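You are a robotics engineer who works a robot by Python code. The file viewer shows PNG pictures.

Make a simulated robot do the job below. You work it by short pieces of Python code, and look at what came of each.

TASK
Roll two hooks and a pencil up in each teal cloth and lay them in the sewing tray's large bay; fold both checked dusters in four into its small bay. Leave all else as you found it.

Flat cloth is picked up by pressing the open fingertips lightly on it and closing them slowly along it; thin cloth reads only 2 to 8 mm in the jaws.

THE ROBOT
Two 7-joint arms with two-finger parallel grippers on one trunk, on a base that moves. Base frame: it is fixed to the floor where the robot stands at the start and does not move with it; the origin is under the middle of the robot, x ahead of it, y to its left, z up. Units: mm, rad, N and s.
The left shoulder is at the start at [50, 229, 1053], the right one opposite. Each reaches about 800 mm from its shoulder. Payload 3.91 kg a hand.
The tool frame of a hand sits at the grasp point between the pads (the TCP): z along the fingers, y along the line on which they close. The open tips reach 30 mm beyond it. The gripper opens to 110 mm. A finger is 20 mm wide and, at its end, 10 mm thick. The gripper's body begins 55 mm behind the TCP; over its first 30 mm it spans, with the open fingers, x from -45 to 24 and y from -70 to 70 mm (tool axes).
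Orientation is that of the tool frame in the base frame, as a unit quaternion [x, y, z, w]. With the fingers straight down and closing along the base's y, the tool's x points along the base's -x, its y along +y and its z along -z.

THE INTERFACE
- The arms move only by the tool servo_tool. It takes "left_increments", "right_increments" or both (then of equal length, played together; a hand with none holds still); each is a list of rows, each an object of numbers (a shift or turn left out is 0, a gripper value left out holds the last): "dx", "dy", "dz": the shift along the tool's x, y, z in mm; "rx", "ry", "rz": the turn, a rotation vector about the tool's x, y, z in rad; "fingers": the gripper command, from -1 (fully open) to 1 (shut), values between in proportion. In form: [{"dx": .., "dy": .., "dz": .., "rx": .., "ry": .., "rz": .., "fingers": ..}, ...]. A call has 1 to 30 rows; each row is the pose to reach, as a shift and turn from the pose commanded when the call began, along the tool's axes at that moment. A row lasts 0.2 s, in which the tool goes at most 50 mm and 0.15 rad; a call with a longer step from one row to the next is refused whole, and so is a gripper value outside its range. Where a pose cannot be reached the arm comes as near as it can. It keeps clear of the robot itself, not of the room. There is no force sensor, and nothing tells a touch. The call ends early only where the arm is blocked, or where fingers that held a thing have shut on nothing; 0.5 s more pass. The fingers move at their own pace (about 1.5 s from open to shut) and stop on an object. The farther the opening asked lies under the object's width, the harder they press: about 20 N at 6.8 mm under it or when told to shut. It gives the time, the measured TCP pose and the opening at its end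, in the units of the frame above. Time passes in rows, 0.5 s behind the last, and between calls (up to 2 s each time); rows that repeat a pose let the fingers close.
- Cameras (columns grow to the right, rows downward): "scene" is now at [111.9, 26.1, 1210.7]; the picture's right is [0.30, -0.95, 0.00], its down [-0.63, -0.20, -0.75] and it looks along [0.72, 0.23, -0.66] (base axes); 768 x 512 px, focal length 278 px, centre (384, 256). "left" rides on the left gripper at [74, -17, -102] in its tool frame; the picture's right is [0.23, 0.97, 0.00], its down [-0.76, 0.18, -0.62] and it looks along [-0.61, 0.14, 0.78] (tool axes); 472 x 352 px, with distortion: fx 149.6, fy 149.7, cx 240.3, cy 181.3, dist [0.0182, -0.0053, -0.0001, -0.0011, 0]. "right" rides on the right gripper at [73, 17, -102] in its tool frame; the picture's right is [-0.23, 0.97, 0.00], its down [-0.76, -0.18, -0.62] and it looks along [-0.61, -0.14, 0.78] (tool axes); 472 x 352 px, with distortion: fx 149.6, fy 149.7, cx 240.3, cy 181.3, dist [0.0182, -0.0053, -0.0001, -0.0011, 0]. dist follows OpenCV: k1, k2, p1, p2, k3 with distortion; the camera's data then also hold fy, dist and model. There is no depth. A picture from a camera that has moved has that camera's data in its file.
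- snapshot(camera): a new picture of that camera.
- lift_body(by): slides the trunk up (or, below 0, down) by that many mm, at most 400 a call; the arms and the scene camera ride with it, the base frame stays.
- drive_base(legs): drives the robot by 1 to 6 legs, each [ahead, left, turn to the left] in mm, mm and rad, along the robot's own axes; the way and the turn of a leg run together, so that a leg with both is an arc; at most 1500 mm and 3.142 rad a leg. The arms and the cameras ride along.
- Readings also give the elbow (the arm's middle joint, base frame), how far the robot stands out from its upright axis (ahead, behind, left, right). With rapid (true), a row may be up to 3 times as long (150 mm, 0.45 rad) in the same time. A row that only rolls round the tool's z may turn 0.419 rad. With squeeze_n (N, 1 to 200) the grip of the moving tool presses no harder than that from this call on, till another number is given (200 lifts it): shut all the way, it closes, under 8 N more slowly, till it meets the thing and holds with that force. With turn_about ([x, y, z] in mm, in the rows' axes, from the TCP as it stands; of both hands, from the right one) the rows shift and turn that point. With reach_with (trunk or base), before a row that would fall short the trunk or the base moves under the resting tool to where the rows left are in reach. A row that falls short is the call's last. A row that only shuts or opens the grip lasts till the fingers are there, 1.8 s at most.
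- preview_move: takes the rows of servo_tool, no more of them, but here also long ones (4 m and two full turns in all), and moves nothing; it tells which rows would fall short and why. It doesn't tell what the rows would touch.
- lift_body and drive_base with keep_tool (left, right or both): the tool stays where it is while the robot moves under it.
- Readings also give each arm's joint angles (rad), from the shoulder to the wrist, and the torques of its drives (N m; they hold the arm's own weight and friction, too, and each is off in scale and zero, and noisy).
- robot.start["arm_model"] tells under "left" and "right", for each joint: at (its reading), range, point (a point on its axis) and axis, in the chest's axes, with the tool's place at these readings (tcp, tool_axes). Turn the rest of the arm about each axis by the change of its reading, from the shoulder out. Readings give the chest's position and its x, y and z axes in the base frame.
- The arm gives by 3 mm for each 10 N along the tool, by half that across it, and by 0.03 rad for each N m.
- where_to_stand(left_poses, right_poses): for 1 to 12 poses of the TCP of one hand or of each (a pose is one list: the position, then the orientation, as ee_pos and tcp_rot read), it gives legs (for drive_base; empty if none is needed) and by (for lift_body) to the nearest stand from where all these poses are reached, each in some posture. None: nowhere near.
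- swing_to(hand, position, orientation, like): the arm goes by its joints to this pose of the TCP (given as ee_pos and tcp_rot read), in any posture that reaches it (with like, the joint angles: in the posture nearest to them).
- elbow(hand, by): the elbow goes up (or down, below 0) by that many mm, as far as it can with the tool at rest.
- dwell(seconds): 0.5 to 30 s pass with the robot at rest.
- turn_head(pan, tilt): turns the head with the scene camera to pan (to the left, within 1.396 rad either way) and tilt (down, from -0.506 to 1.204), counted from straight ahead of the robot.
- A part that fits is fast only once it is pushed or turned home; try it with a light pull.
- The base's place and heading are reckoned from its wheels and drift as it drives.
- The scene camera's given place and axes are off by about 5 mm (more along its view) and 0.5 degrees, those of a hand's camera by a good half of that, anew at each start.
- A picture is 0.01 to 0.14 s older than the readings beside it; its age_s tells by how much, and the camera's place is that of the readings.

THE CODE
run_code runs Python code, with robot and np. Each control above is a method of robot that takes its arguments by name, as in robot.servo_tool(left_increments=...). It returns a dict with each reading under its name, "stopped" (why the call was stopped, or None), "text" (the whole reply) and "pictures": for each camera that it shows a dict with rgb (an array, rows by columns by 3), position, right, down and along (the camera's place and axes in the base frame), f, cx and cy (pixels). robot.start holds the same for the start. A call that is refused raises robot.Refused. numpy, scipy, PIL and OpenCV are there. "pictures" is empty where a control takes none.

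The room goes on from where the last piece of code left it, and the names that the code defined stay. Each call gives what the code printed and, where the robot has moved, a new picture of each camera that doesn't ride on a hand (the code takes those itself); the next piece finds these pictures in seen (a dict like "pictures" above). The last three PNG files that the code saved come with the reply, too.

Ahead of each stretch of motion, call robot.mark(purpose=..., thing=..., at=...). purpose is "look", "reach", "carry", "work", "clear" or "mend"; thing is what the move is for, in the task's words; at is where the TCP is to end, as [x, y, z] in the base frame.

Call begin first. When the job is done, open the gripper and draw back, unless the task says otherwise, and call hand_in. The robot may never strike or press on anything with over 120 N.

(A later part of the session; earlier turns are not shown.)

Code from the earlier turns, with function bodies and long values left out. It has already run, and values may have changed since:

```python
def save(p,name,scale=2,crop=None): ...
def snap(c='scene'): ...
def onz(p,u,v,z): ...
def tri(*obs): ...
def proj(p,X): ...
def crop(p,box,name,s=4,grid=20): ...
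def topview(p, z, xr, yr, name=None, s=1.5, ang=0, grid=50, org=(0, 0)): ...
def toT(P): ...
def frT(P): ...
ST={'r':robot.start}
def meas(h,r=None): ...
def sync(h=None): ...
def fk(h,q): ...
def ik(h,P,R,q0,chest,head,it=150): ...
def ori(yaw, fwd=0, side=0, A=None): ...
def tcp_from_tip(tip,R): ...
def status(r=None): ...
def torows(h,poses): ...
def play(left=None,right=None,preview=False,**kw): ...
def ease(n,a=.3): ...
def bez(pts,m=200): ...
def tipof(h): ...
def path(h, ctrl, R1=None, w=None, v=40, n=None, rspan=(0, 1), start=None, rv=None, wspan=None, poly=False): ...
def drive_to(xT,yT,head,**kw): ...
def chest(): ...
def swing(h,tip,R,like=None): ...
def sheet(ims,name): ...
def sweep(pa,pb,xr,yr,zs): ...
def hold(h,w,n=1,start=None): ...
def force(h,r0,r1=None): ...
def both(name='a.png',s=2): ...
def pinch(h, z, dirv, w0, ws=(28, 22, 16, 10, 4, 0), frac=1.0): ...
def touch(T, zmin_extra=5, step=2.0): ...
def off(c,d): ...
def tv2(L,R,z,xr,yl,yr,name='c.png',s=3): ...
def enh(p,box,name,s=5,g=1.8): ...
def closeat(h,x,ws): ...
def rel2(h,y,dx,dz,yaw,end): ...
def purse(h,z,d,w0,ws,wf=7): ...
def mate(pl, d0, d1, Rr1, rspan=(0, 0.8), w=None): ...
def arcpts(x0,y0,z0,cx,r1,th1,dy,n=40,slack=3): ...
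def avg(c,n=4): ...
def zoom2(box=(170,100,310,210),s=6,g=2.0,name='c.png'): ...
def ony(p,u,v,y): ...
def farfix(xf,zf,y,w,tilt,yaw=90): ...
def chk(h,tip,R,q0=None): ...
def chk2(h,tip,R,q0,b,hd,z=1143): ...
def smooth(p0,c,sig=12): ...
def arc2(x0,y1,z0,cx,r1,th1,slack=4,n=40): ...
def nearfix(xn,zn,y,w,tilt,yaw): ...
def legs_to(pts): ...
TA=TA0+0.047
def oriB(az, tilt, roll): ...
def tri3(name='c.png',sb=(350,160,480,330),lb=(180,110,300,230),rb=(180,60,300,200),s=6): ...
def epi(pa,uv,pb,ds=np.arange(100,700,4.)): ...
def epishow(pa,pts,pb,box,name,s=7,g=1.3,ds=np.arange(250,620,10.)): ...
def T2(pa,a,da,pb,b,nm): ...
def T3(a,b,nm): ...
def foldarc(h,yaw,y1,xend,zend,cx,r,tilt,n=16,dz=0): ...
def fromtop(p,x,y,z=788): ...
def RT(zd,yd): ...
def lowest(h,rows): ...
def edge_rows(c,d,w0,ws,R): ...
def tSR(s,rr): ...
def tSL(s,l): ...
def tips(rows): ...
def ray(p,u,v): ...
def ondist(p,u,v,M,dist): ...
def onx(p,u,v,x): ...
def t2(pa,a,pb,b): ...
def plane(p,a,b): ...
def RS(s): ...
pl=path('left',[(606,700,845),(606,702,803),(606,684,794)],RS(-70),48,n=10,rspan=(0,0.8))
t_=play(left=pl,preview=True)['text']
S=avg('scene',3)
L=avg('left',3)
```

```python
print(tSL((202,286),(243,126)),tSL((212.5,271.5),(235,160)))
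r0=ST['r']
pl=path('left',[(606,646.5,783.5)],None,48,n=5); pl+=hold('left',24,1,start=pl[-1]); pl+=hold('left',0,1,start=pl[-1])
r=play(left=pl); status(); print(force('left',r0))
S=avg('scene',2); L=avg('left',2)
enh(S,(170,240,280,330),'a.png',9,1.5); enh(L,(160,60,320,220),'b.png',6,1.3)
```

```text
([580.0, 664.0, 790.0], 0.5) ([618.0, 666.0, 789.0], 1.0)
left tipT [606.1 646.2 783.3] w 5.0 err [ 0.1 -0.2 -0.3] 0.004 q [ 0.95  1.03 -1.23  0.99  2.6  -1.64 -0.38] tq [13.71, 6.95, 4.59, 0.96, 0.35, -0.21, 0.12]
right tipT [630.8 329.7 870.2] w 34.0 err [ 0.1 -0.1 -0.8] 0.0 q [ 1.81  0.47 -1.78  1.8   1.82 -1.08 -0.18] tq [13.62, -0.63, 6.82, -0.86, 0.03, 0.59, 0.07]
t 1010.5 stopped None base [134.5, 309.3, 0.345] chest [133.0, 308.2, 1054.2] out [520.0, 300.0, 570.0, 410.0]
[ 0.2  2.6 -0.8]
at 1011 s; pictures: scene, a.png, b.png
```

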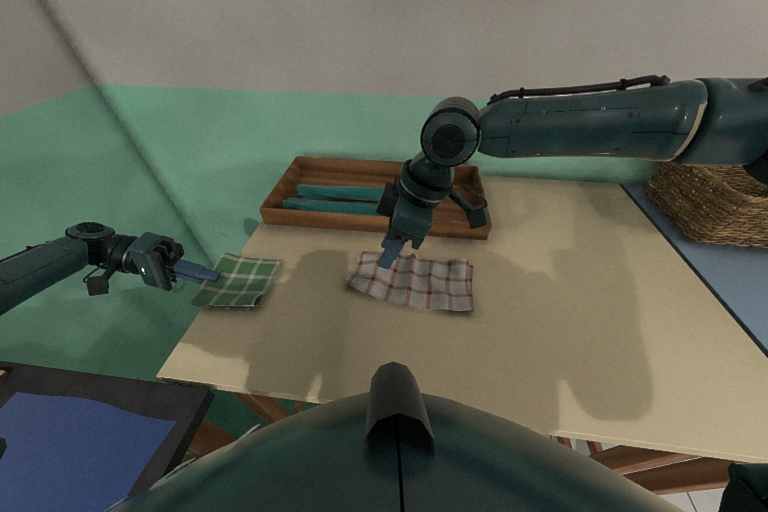

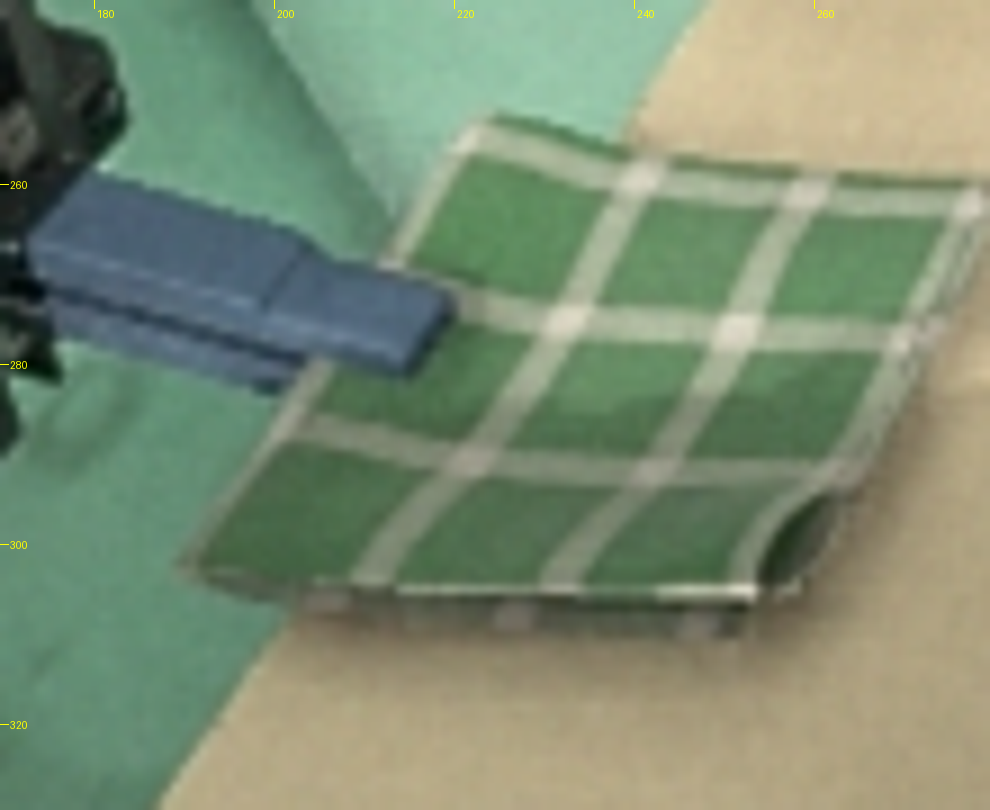

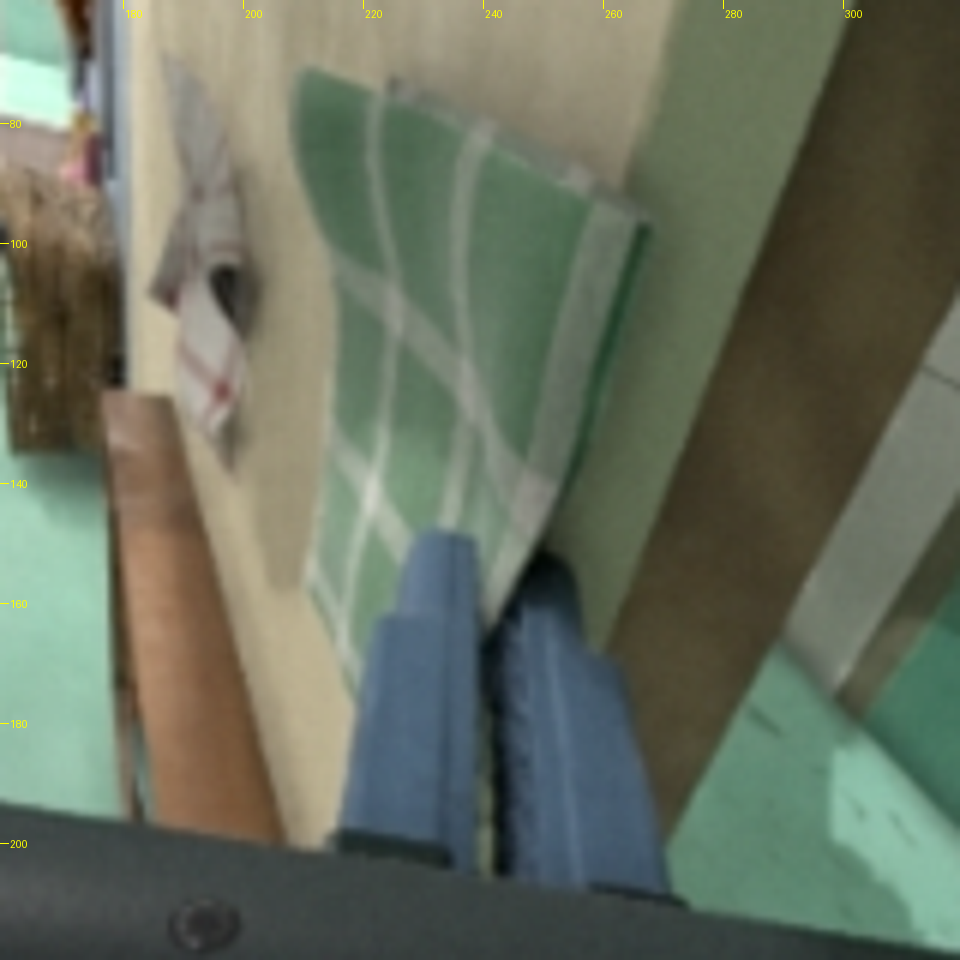

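```python
robot.mark(purpose='carry',thing='green checked duster',at=frT([930,206,822]).round().tolist())
pl=path('left',[(606,648,805),(605,630,880),(600,610,955)],RS(-42),0,n=10,rspan=(0.1,1))
pr=path('right',[(600,300,930)],None,34,n=10)
r=play(left=pl,right=pr); status()
S=avg('scene',2); enh(S,(150,130,330,320),'a.png',5,1.4)
r=drive_to(205,200,-0.31); status()
S=avg('scene',3)
b=topview(S,825,(740,1100),(60,400),'b.png',s=3,ang=TA,grid=20)
```

```text
left tipT [601.  608.9 954.7] w 4.8 err [ 1.  -1.1 -0.3] 0.008 q [ 1.42  1.2  -1.16  1.56  2.22 -1.62  0.35] tq [13.24, 1.79, 6.43, 0.28, 0.59, 0.23, 0.03]
right tipT [599.8 299.8 929.5] w 34.0 err [-0.3 -0.2 -0.5] 0.003 q [ 1.92  0.58 -1.7   1.94  1.91 -1.18 -0.12] tq [12.34, -1.08, 6.67, -1.81, 0.0, 0.6, 0.07]
t 1013.0 stopped None base [134.5, 309.3, 0.345] chest [133.0, 308.3, 1053.9] out [510.0, 300.0, 570.0, 450.0]
left tipT [711.8 331.9 954. ] w 4.8 err [0. 0. 0.] 0.0 q [ 1.41  1.2  -1.16  1.56  2.22 -1.62  0.35] tq [13.24, 1.35, 6.39, 0.69, 0.57, 0.35, 0.0]
right tipT [578.5  52.6 929. ] w 34.0 err [0. 0. 0.] 0.0 q [ 1.92  0.58 -1.7   1.94  1.91 -1.18 -0.13] tq [12.8, -1.52, 6.26, -2.48, -0.07, 0.53, 0.1]
t 1015.5 stopped None base [157.8, 236.6, -0.099] chest [154.3, 238.7, 1053.8] out [510.0, 300.0, 570.0, 440.0]
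at 1016 s; pictures: scene, a.png, b.png
```

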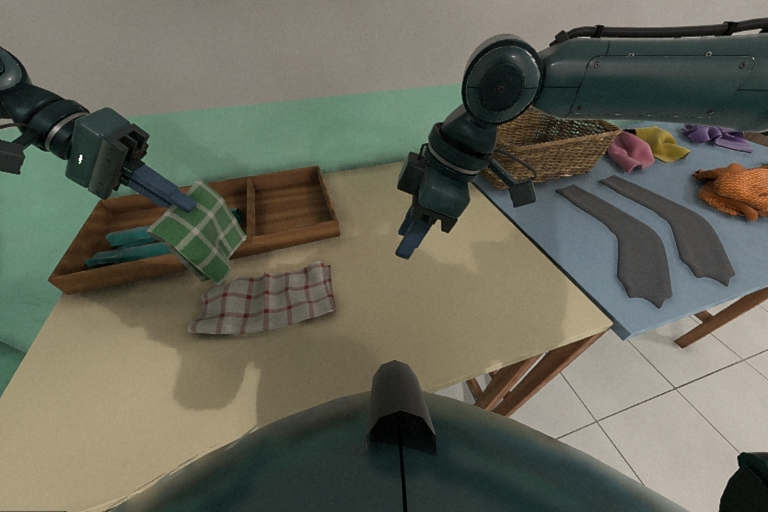

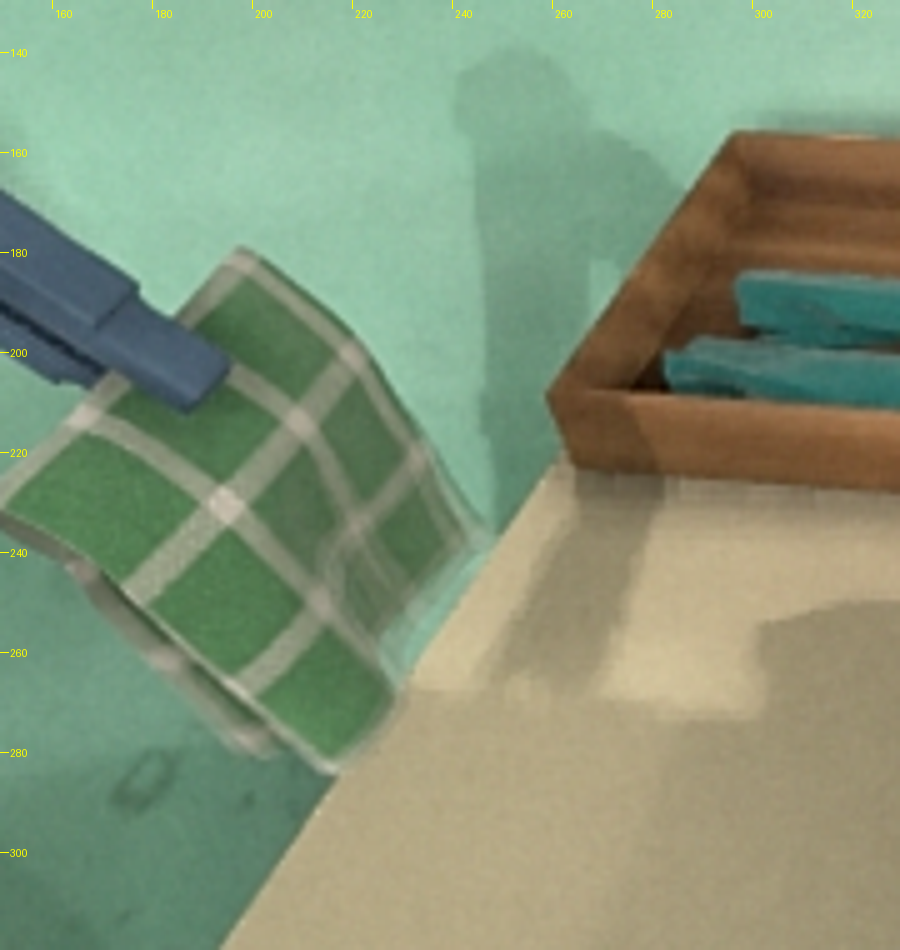

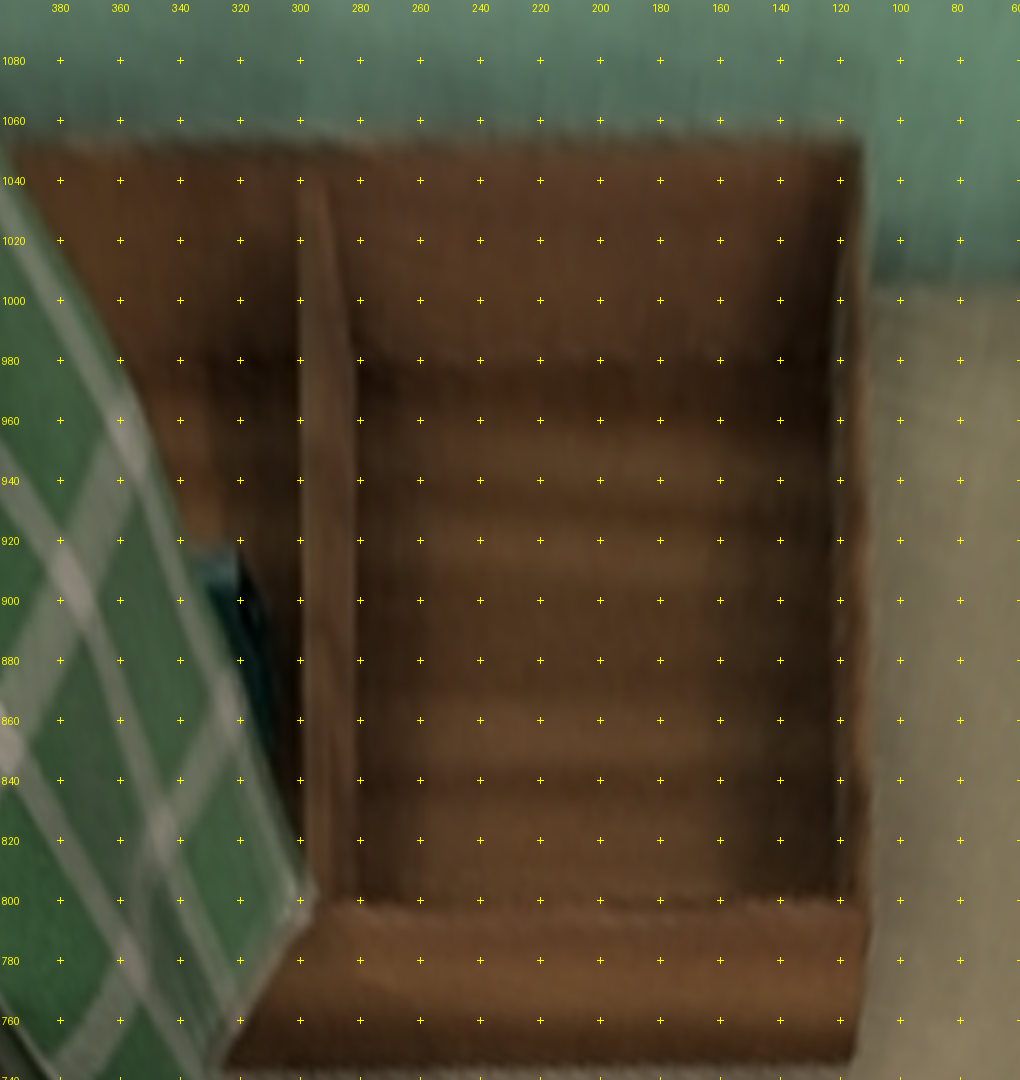

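```python
pl=path('left',[(800,250,960),(935,205,930)],ori(-90,44,0),0)
print(len(pl)); t_=play(left=pl,preview=True)['text']
p2=path('left',[(990,205,890)],ori(-90,46,0),0,n=3,start=pl[-1])+[]
p3=path('left',[(930,205,803)],ori(-90,38,0),0,n=5,start=p2[-1])
t2_=play(left=pl+p2+p3,preview=True)['text'] if len(pl)+8<=30 else ''
print(lowest('left',p3))
```

```text
18
every row is in reach
every row is in reach
[[873, 250, 890], [858, 250, 872], [844, 250, 854], [829, 250, 836], [823, 250, 827]]
at 1018 s; pictures: scene
```

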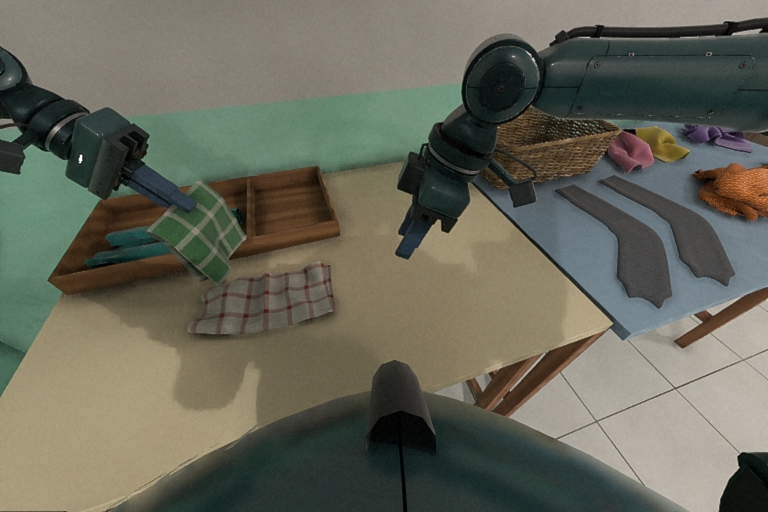

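```python
r=play(left=pl); status()
S=avg('scene',3); L=avg('left',3); Rr=avg('right',2)
enh(S,(220,110,380,260),'a.png',6,1.6); enh(L,(120,30,360,220),'b.png',4,1.7)
```

```text
left tipT [935.2 204.1 929.7] w 4.5 err [ 0.2 -1.  -0.4] 0.003 q [ 1.56  0.57 -1.44  1.35  0.84 -1.34  2.7 ] tq [21.7, -0.45, 6.15, 1.0, -0.58, 0.38, 0.23]
right tipT [578.7  52.1 929.2] w 34.0 err [ 0.2 -0.5  0.2] 0.0 q [ 1.92  0.58 -1.7   1.94  1.91 -1.18 -0.13] tq [12.25, -0.28, 6.34, -1.76, 0.01, 0.61, -0.01]
t 1021.5 stopped None base [157.8, 236.4, -0.099] chest [154.4, 238.2, 1053.5] out [710.0, 300.0, 450.0, 440.0]
at 1022 s; pictures: scene, a.png, b.png
```

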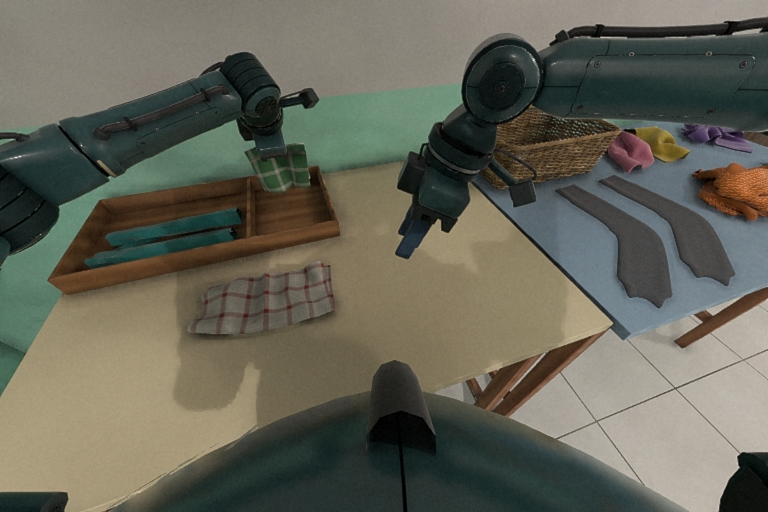

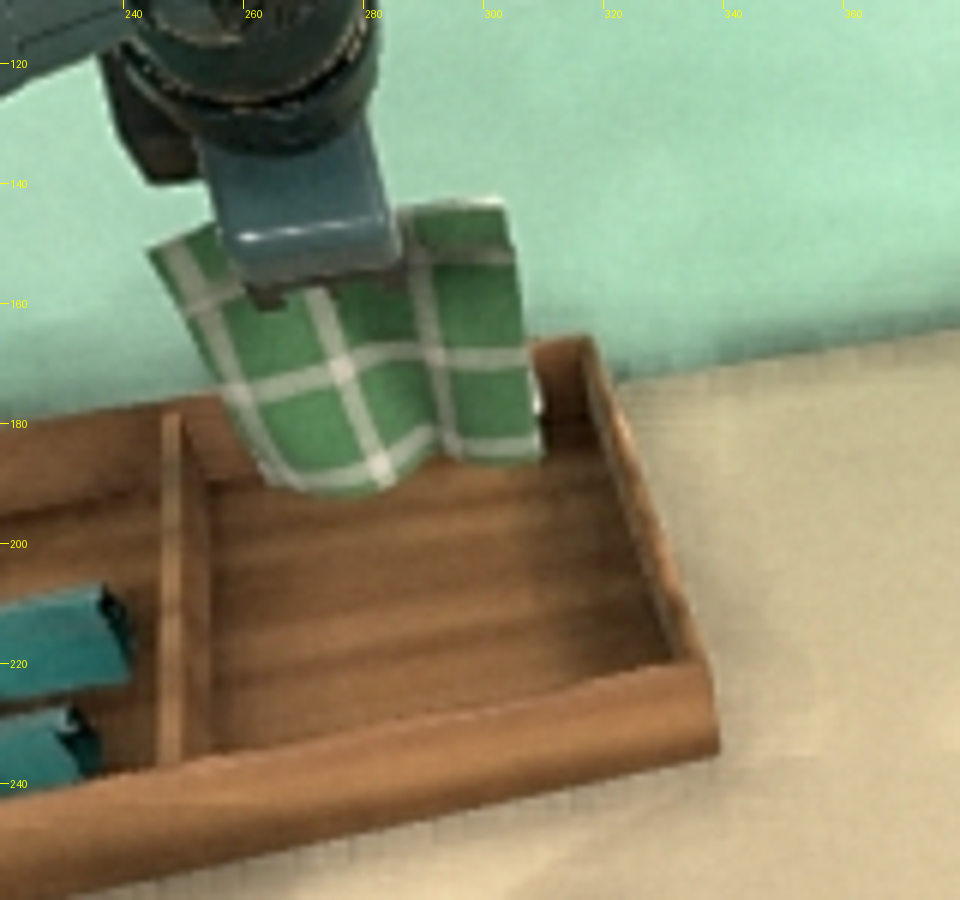

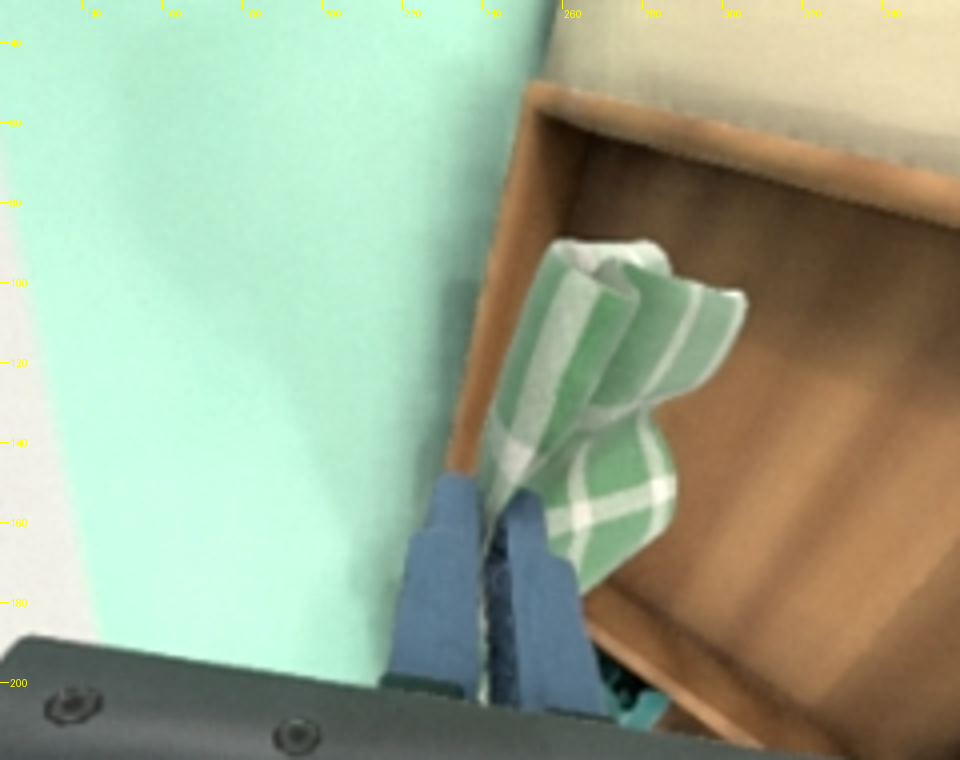

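```python
print('lowR',tSL((309.5,186),(306,103)),'topR',tSL((309.5,178),(286,93)),'mid',tSL((283,188),(285,152)),'foldR',tSL((303,143),(268,96)))
print('rim far right',tSL((317.5,165.5),(251,50)),'floor',tSL((317.5,184.5),(266,63)))
a=topview(L,786,(850,1070),(90,320),'a.png',s=4,ang=TA,grid=20)
print(toT(L['position']).round())
```

```text
lowR ([935.0, 154.0, 826.0], 1.9) topR ([964.0, 150.0, 832.0], 1.1) mid ([930.0, 216.0, 836.0], 0.7) foldR ([918.0, 147.0, 941.0], 2.6)
rim far right ([1051.0, 118.0, 816.0], 2.6) floor ([1071.0, 126.0, 745.0], 3.5)
[ 855.  131. 1037.]
at 1022 s; pictures: a.png
```

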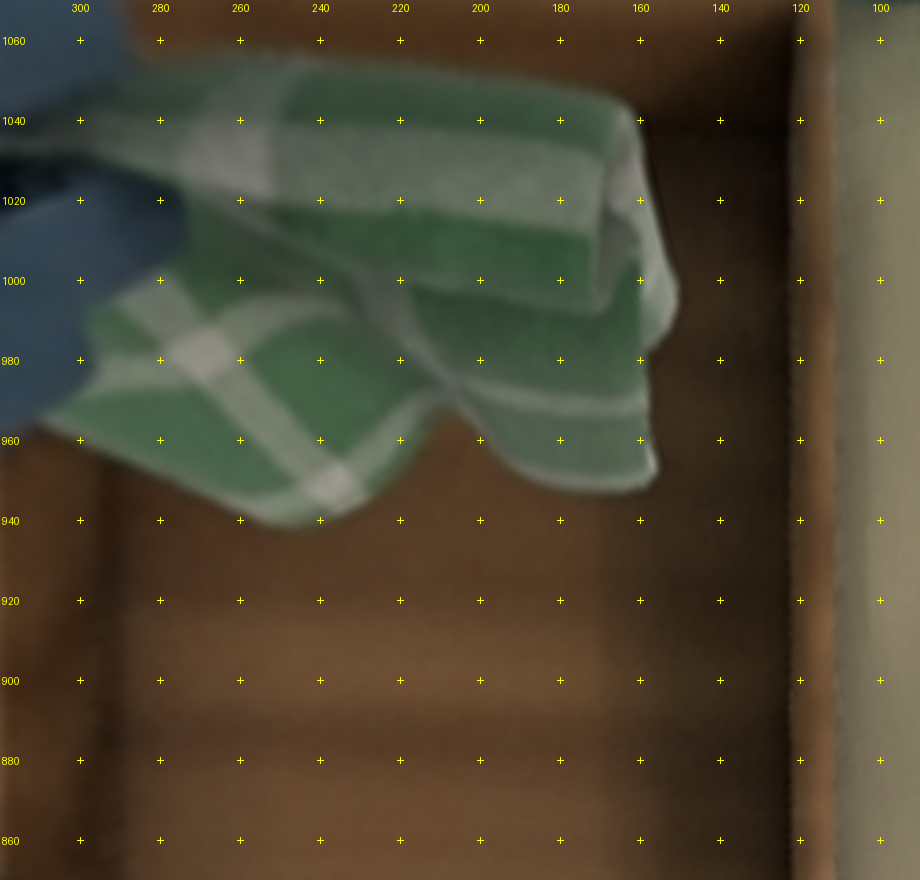

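```python
import inspect
status()
```

```text
left tipT [935.2 204.1 929.7] w 4.5 err [ 0.2 -1.  -0.4] 0.003 q [ 1.56  0.57 -1.44  1.35  0.84 -1.34  2.7 ] tq [21.7, -0.45, 6.15, 1.0, -0.58, 0.38, 0.23]
right tipT [578.7  52.1 929.2] w 34.0 err [ 0.2 -0.5  0.2] 0.0 q [ 1.92  0.58 -1.7   1.94  1.91 -1.18 -0.13] tq [12.25, -0.28, 6.34, -1.76, 0.01, 0.61, -0.01]
t 1021.5 stopped None base [157.8, 236.4, -0.099] chest [154.4, 238.2, 1053.5] out [710.0, 300.0, 450.0, 440.0]
at 1022 s; pictures: none, as the robot has not moved
```

```python
S=snap('scene');L=snap('left');Rr=snap('right')
enh(S,(0,0,768,512),'s.png',2,1.3);enh(L,(0,0,472,352),'l.png',3,1.8);enh(Rr,(0,0,472,352),'r.png',3,1.5)
```

```text
at 1022 s; pictures: s.png, l.png, r.png
```

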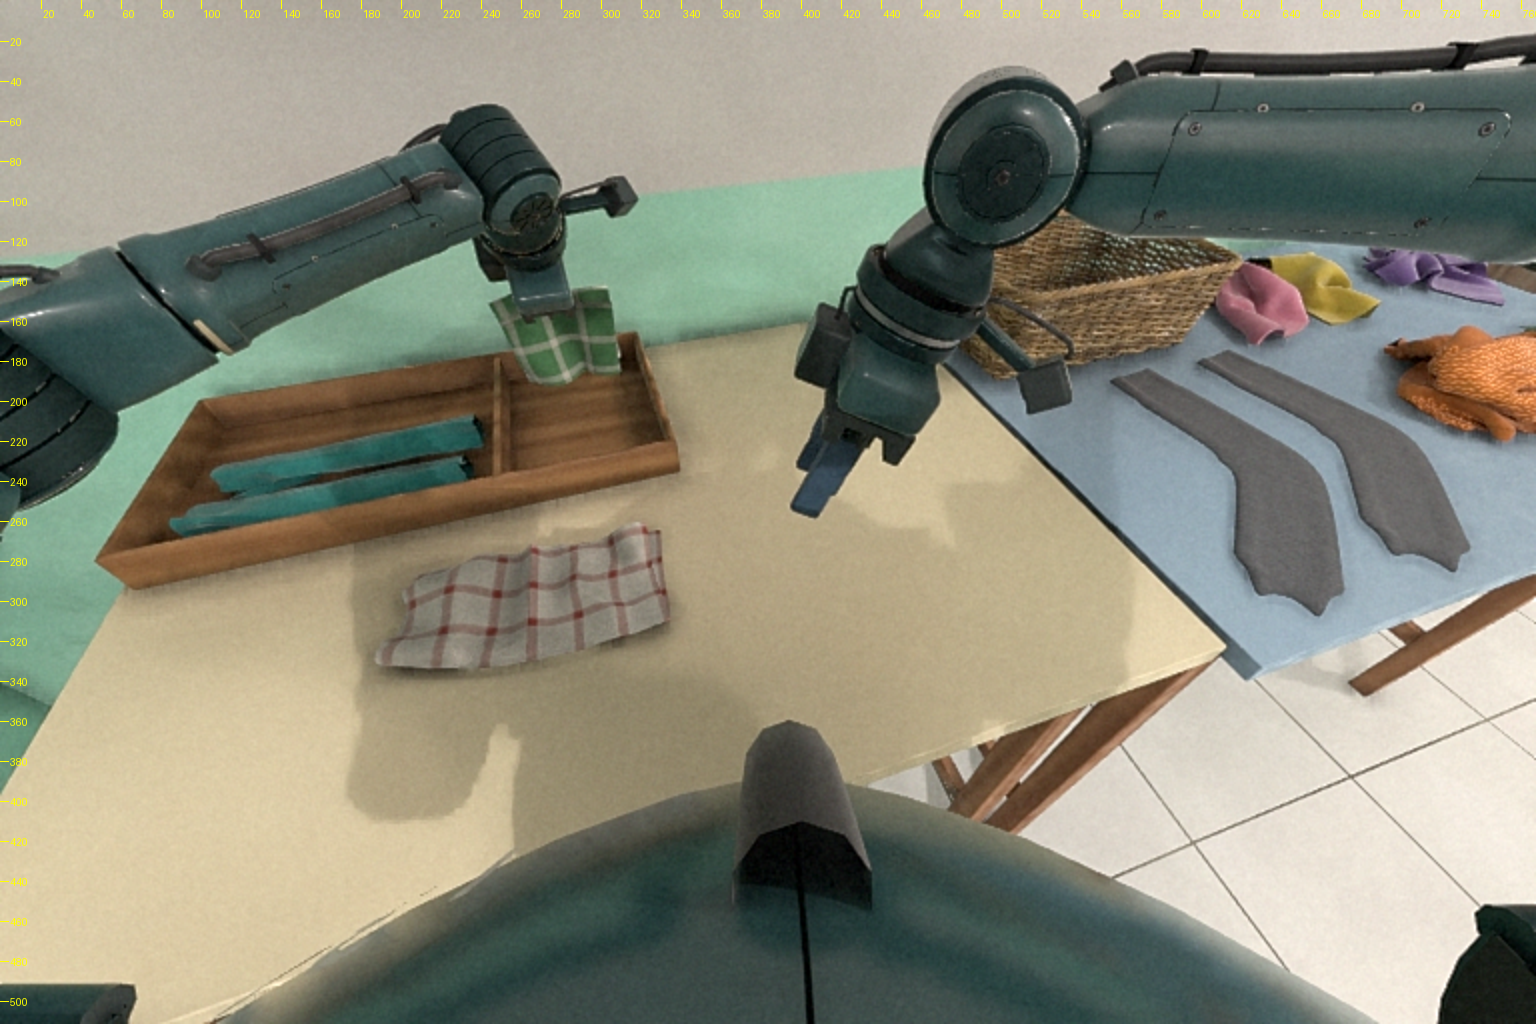

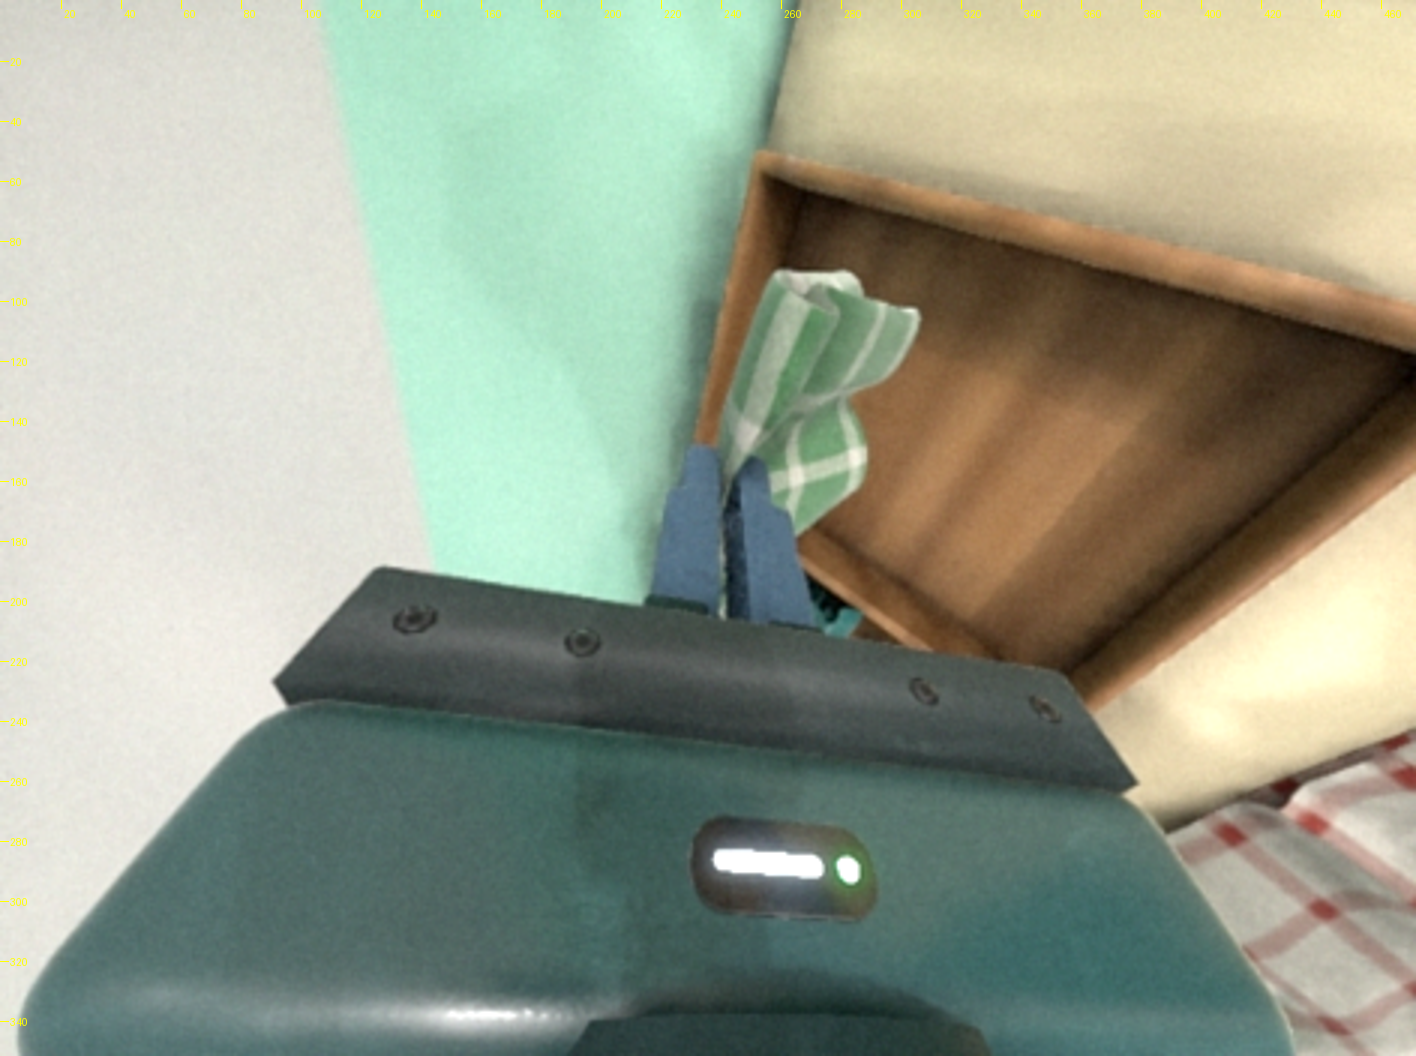

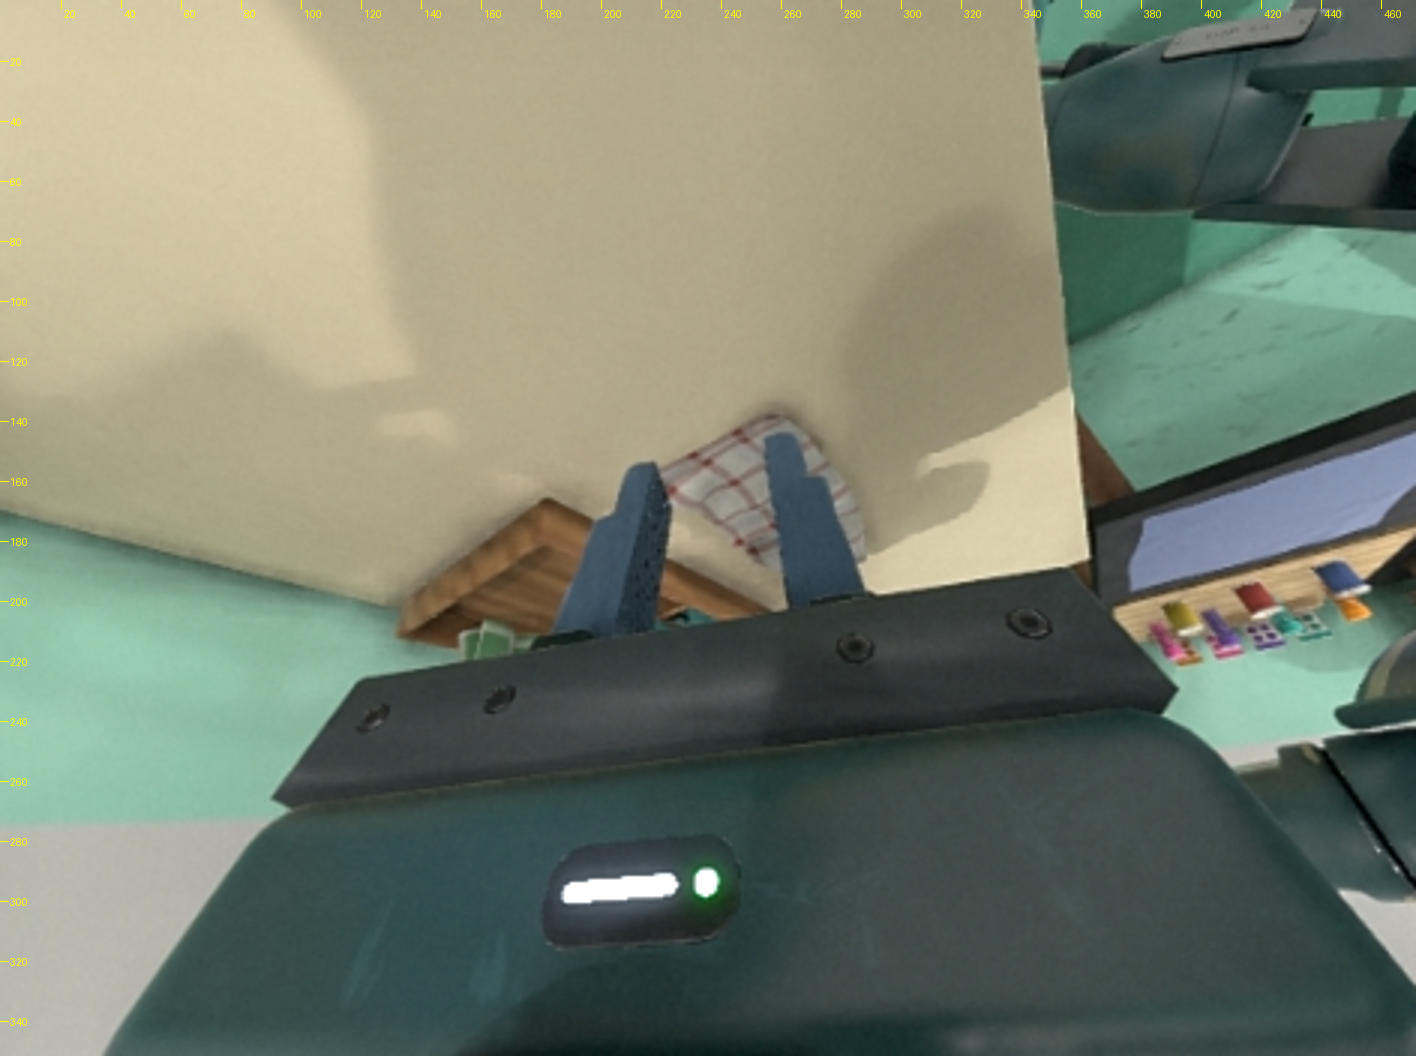

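```python
a=path('left',[(985,205,930),(1005,205,915),(1015,205,889)],ori(-90,46,0),v=18)
b=path('left',[(985,205,868),(950,205,835),(925,205,804)],ori(-90,38,0),v=14,start=a[-1])
print(len(a),len(b));print(tips(a+b).round()[::2]);print(lowest('left',(a+b))[-3:])
play(left=a+b,preview=True);
```

```text
7 11
[[ 942.  205.  930.]
 [ 974.  205.  926.]
 [1004.  205.  908.]
 [1015.  205.  889.]
 [1004.  205.  881.]
 [ 983.  205.  864.]
 [ 962.  205.  844.]
 [ 942.  205.  824.]
 [ 928.  205.  807.]]
[[825, 250, 836], [820, 250, 831], [818, 250, 828]]
every row is in reach
at 1022 s; pictures: scene
```

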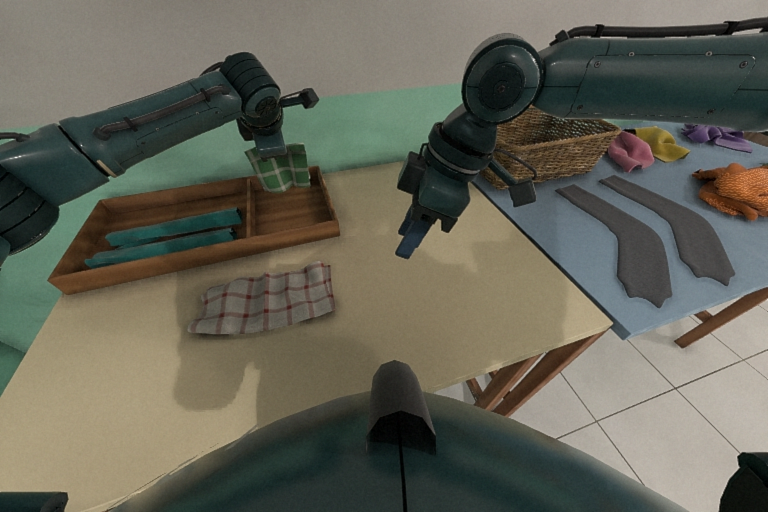

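```python
robot.mark(purpose='carry',thing='green checked duster',at=frT([925,205,804]).round().tolist())
play(left=a+b[:3]);status()
S=snap('scene');L=snap('left')
enh(S,(220,120,360,250),'s.png',7,1.7);enh(L,(180,40,380,220),'l.png',5,2.0)
```

```text
left tipT [994.5 204.5 872.8] w 4.5 err [ 0.3 -0.4 -0.4] 0.006 q [ 1.47  0.45 -1.45  1.    0.82 -1.11  2.58] tq [23.64, 0.12, 5.47, 0.86, -0.36, 0.4, 0.16]
right tipT [578.7  52.4 929.2] w 34.0 err [ 0.2 -0.2  0.2] 0.0 q [ 1.92  0.58 -1.7   1.94  1.91 -1.18 -0.13] tq [12.01, -0.48, 6.05, -1.98, 0.01, 0.65, 0.1]
t 1024.1 stopped None base [157.9, 236.4, -0.099] chest [154.3, 238.4, 1053.2] out [760.0, 300.0, 410.0, 440.0]
at 1024 s; pictures: scene, s.png, l.png
```

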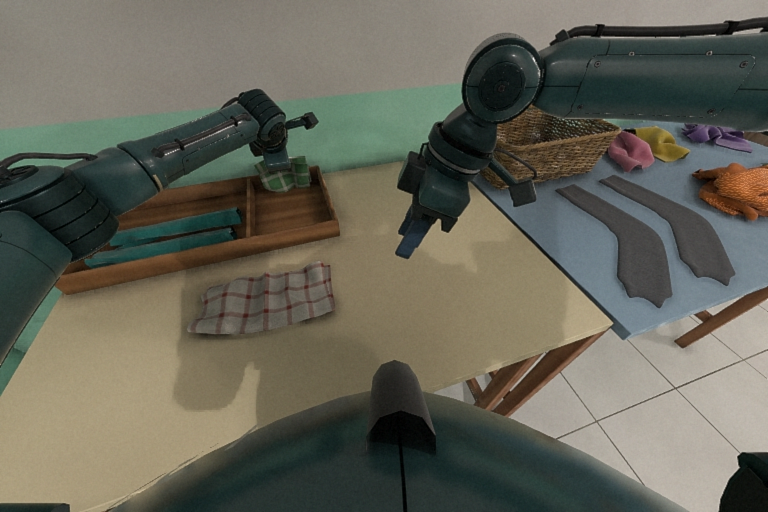

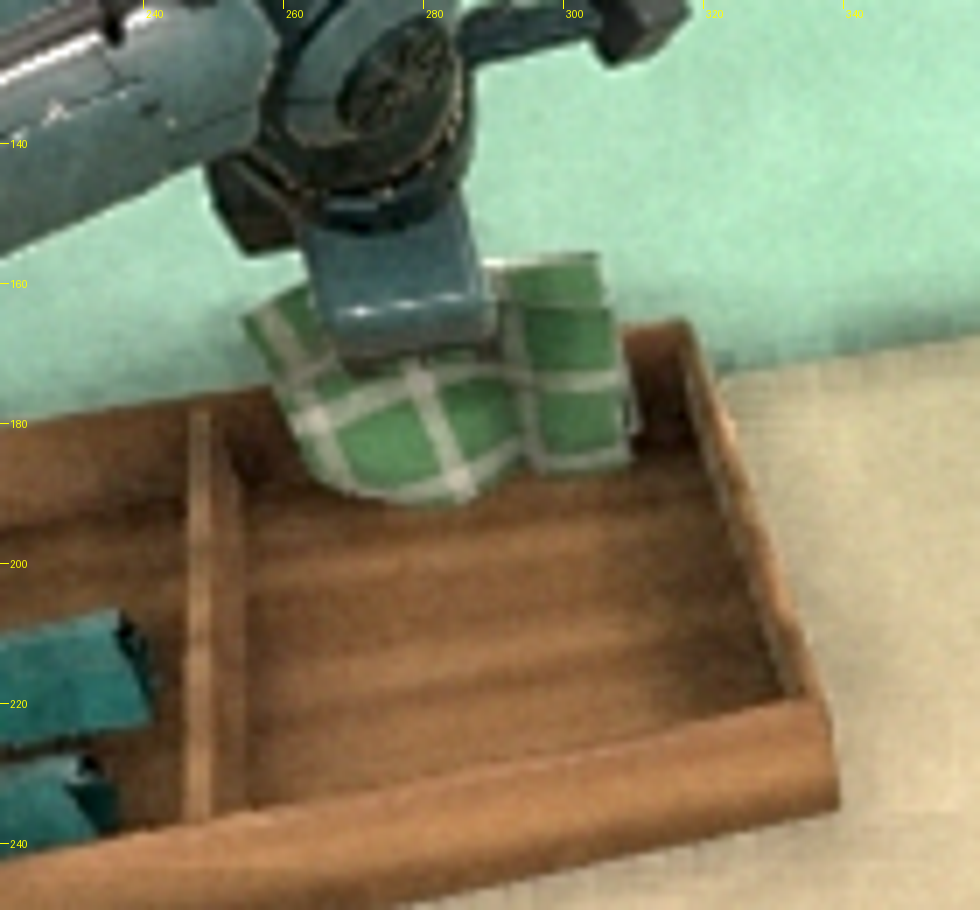

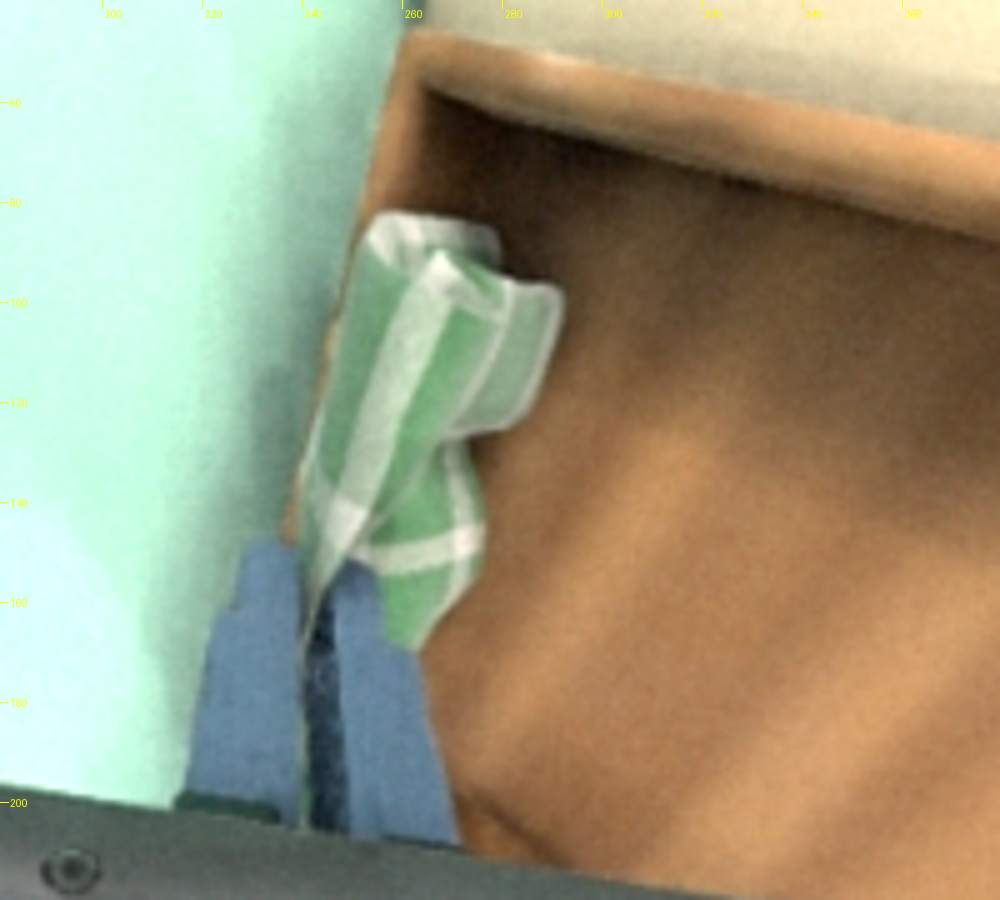

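```python
print(tSL((309.3,185.5),(292,98)));print(tSL((286,190.5),(276,148)));print(tSL((305,156),(268,90.5)))
print(toT(onz(S,(309.3,185.5),786)),toT(onz(S,(286,190.5),786)),toT(onz(S,(270,189),786)))
```

```text
([1010.0, 153.0, 782.0], 2.2)
([1004.0, 217.0, 782.0], 1.1)
([981.0, 146.0, 881.0], 4.0)
Traceback (most recent call last):
  File "code404", line 2, in <module>
    print(toT(onz(S,(309.3,185.5),786)),toT(onz(S,(286,190.5),786)),toT(onz(S,(270,189),786)))
              ~~~^^^^^^^^^^^^^^^^^^^^^
TypeError: onz() missing 1 required positional argument: 'z'
at 1024 s; pictures: none, as the robot has not moved
```

```python
b=path('left',[(965,205,868),(935,205,845),(920,205,806)],ori(-90,38,0),v=12)
print(len(b),lowest('left',b)[-1])
play(left=b);status()
S=snap('scene');L=snap('left')
enh(S,(220,120,360,250),'s.png',7,1.7);enh(L,(150,30,380,220),'l.png',5,2.0)
```

```text
11 [813, 250, 830]
left tipT [919.8 204.2 805.9] w 4.5 err [-0.3 -0.7 -0.1] 0.003 q [ 1.37  0.56 -1.48  1.32  0.8  -1.22  2.77] tq [21.43, 0.77, 6.31, 0.95, -0.34, 0.47, 0.14]
right tipT [578.7  52.3 929.2] w 34.0 err [ 0.1 -0.3  0.2] 0.0 q [ 1.92  0.58 -1.7   1.94  1.91 -1.18 -0.13] tq [12.54, -0.77, 6.55, -2.09, -0.01, 0.67, 0.06]
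t 1027.0 stopped None base [157.9, 236.4, -0.099] chest [154.3, 238.3, 1053.0] out [690.0, 300.0, 440.0, 440.0]
at 1027 s; pictures: scene, s.png, l.png
```

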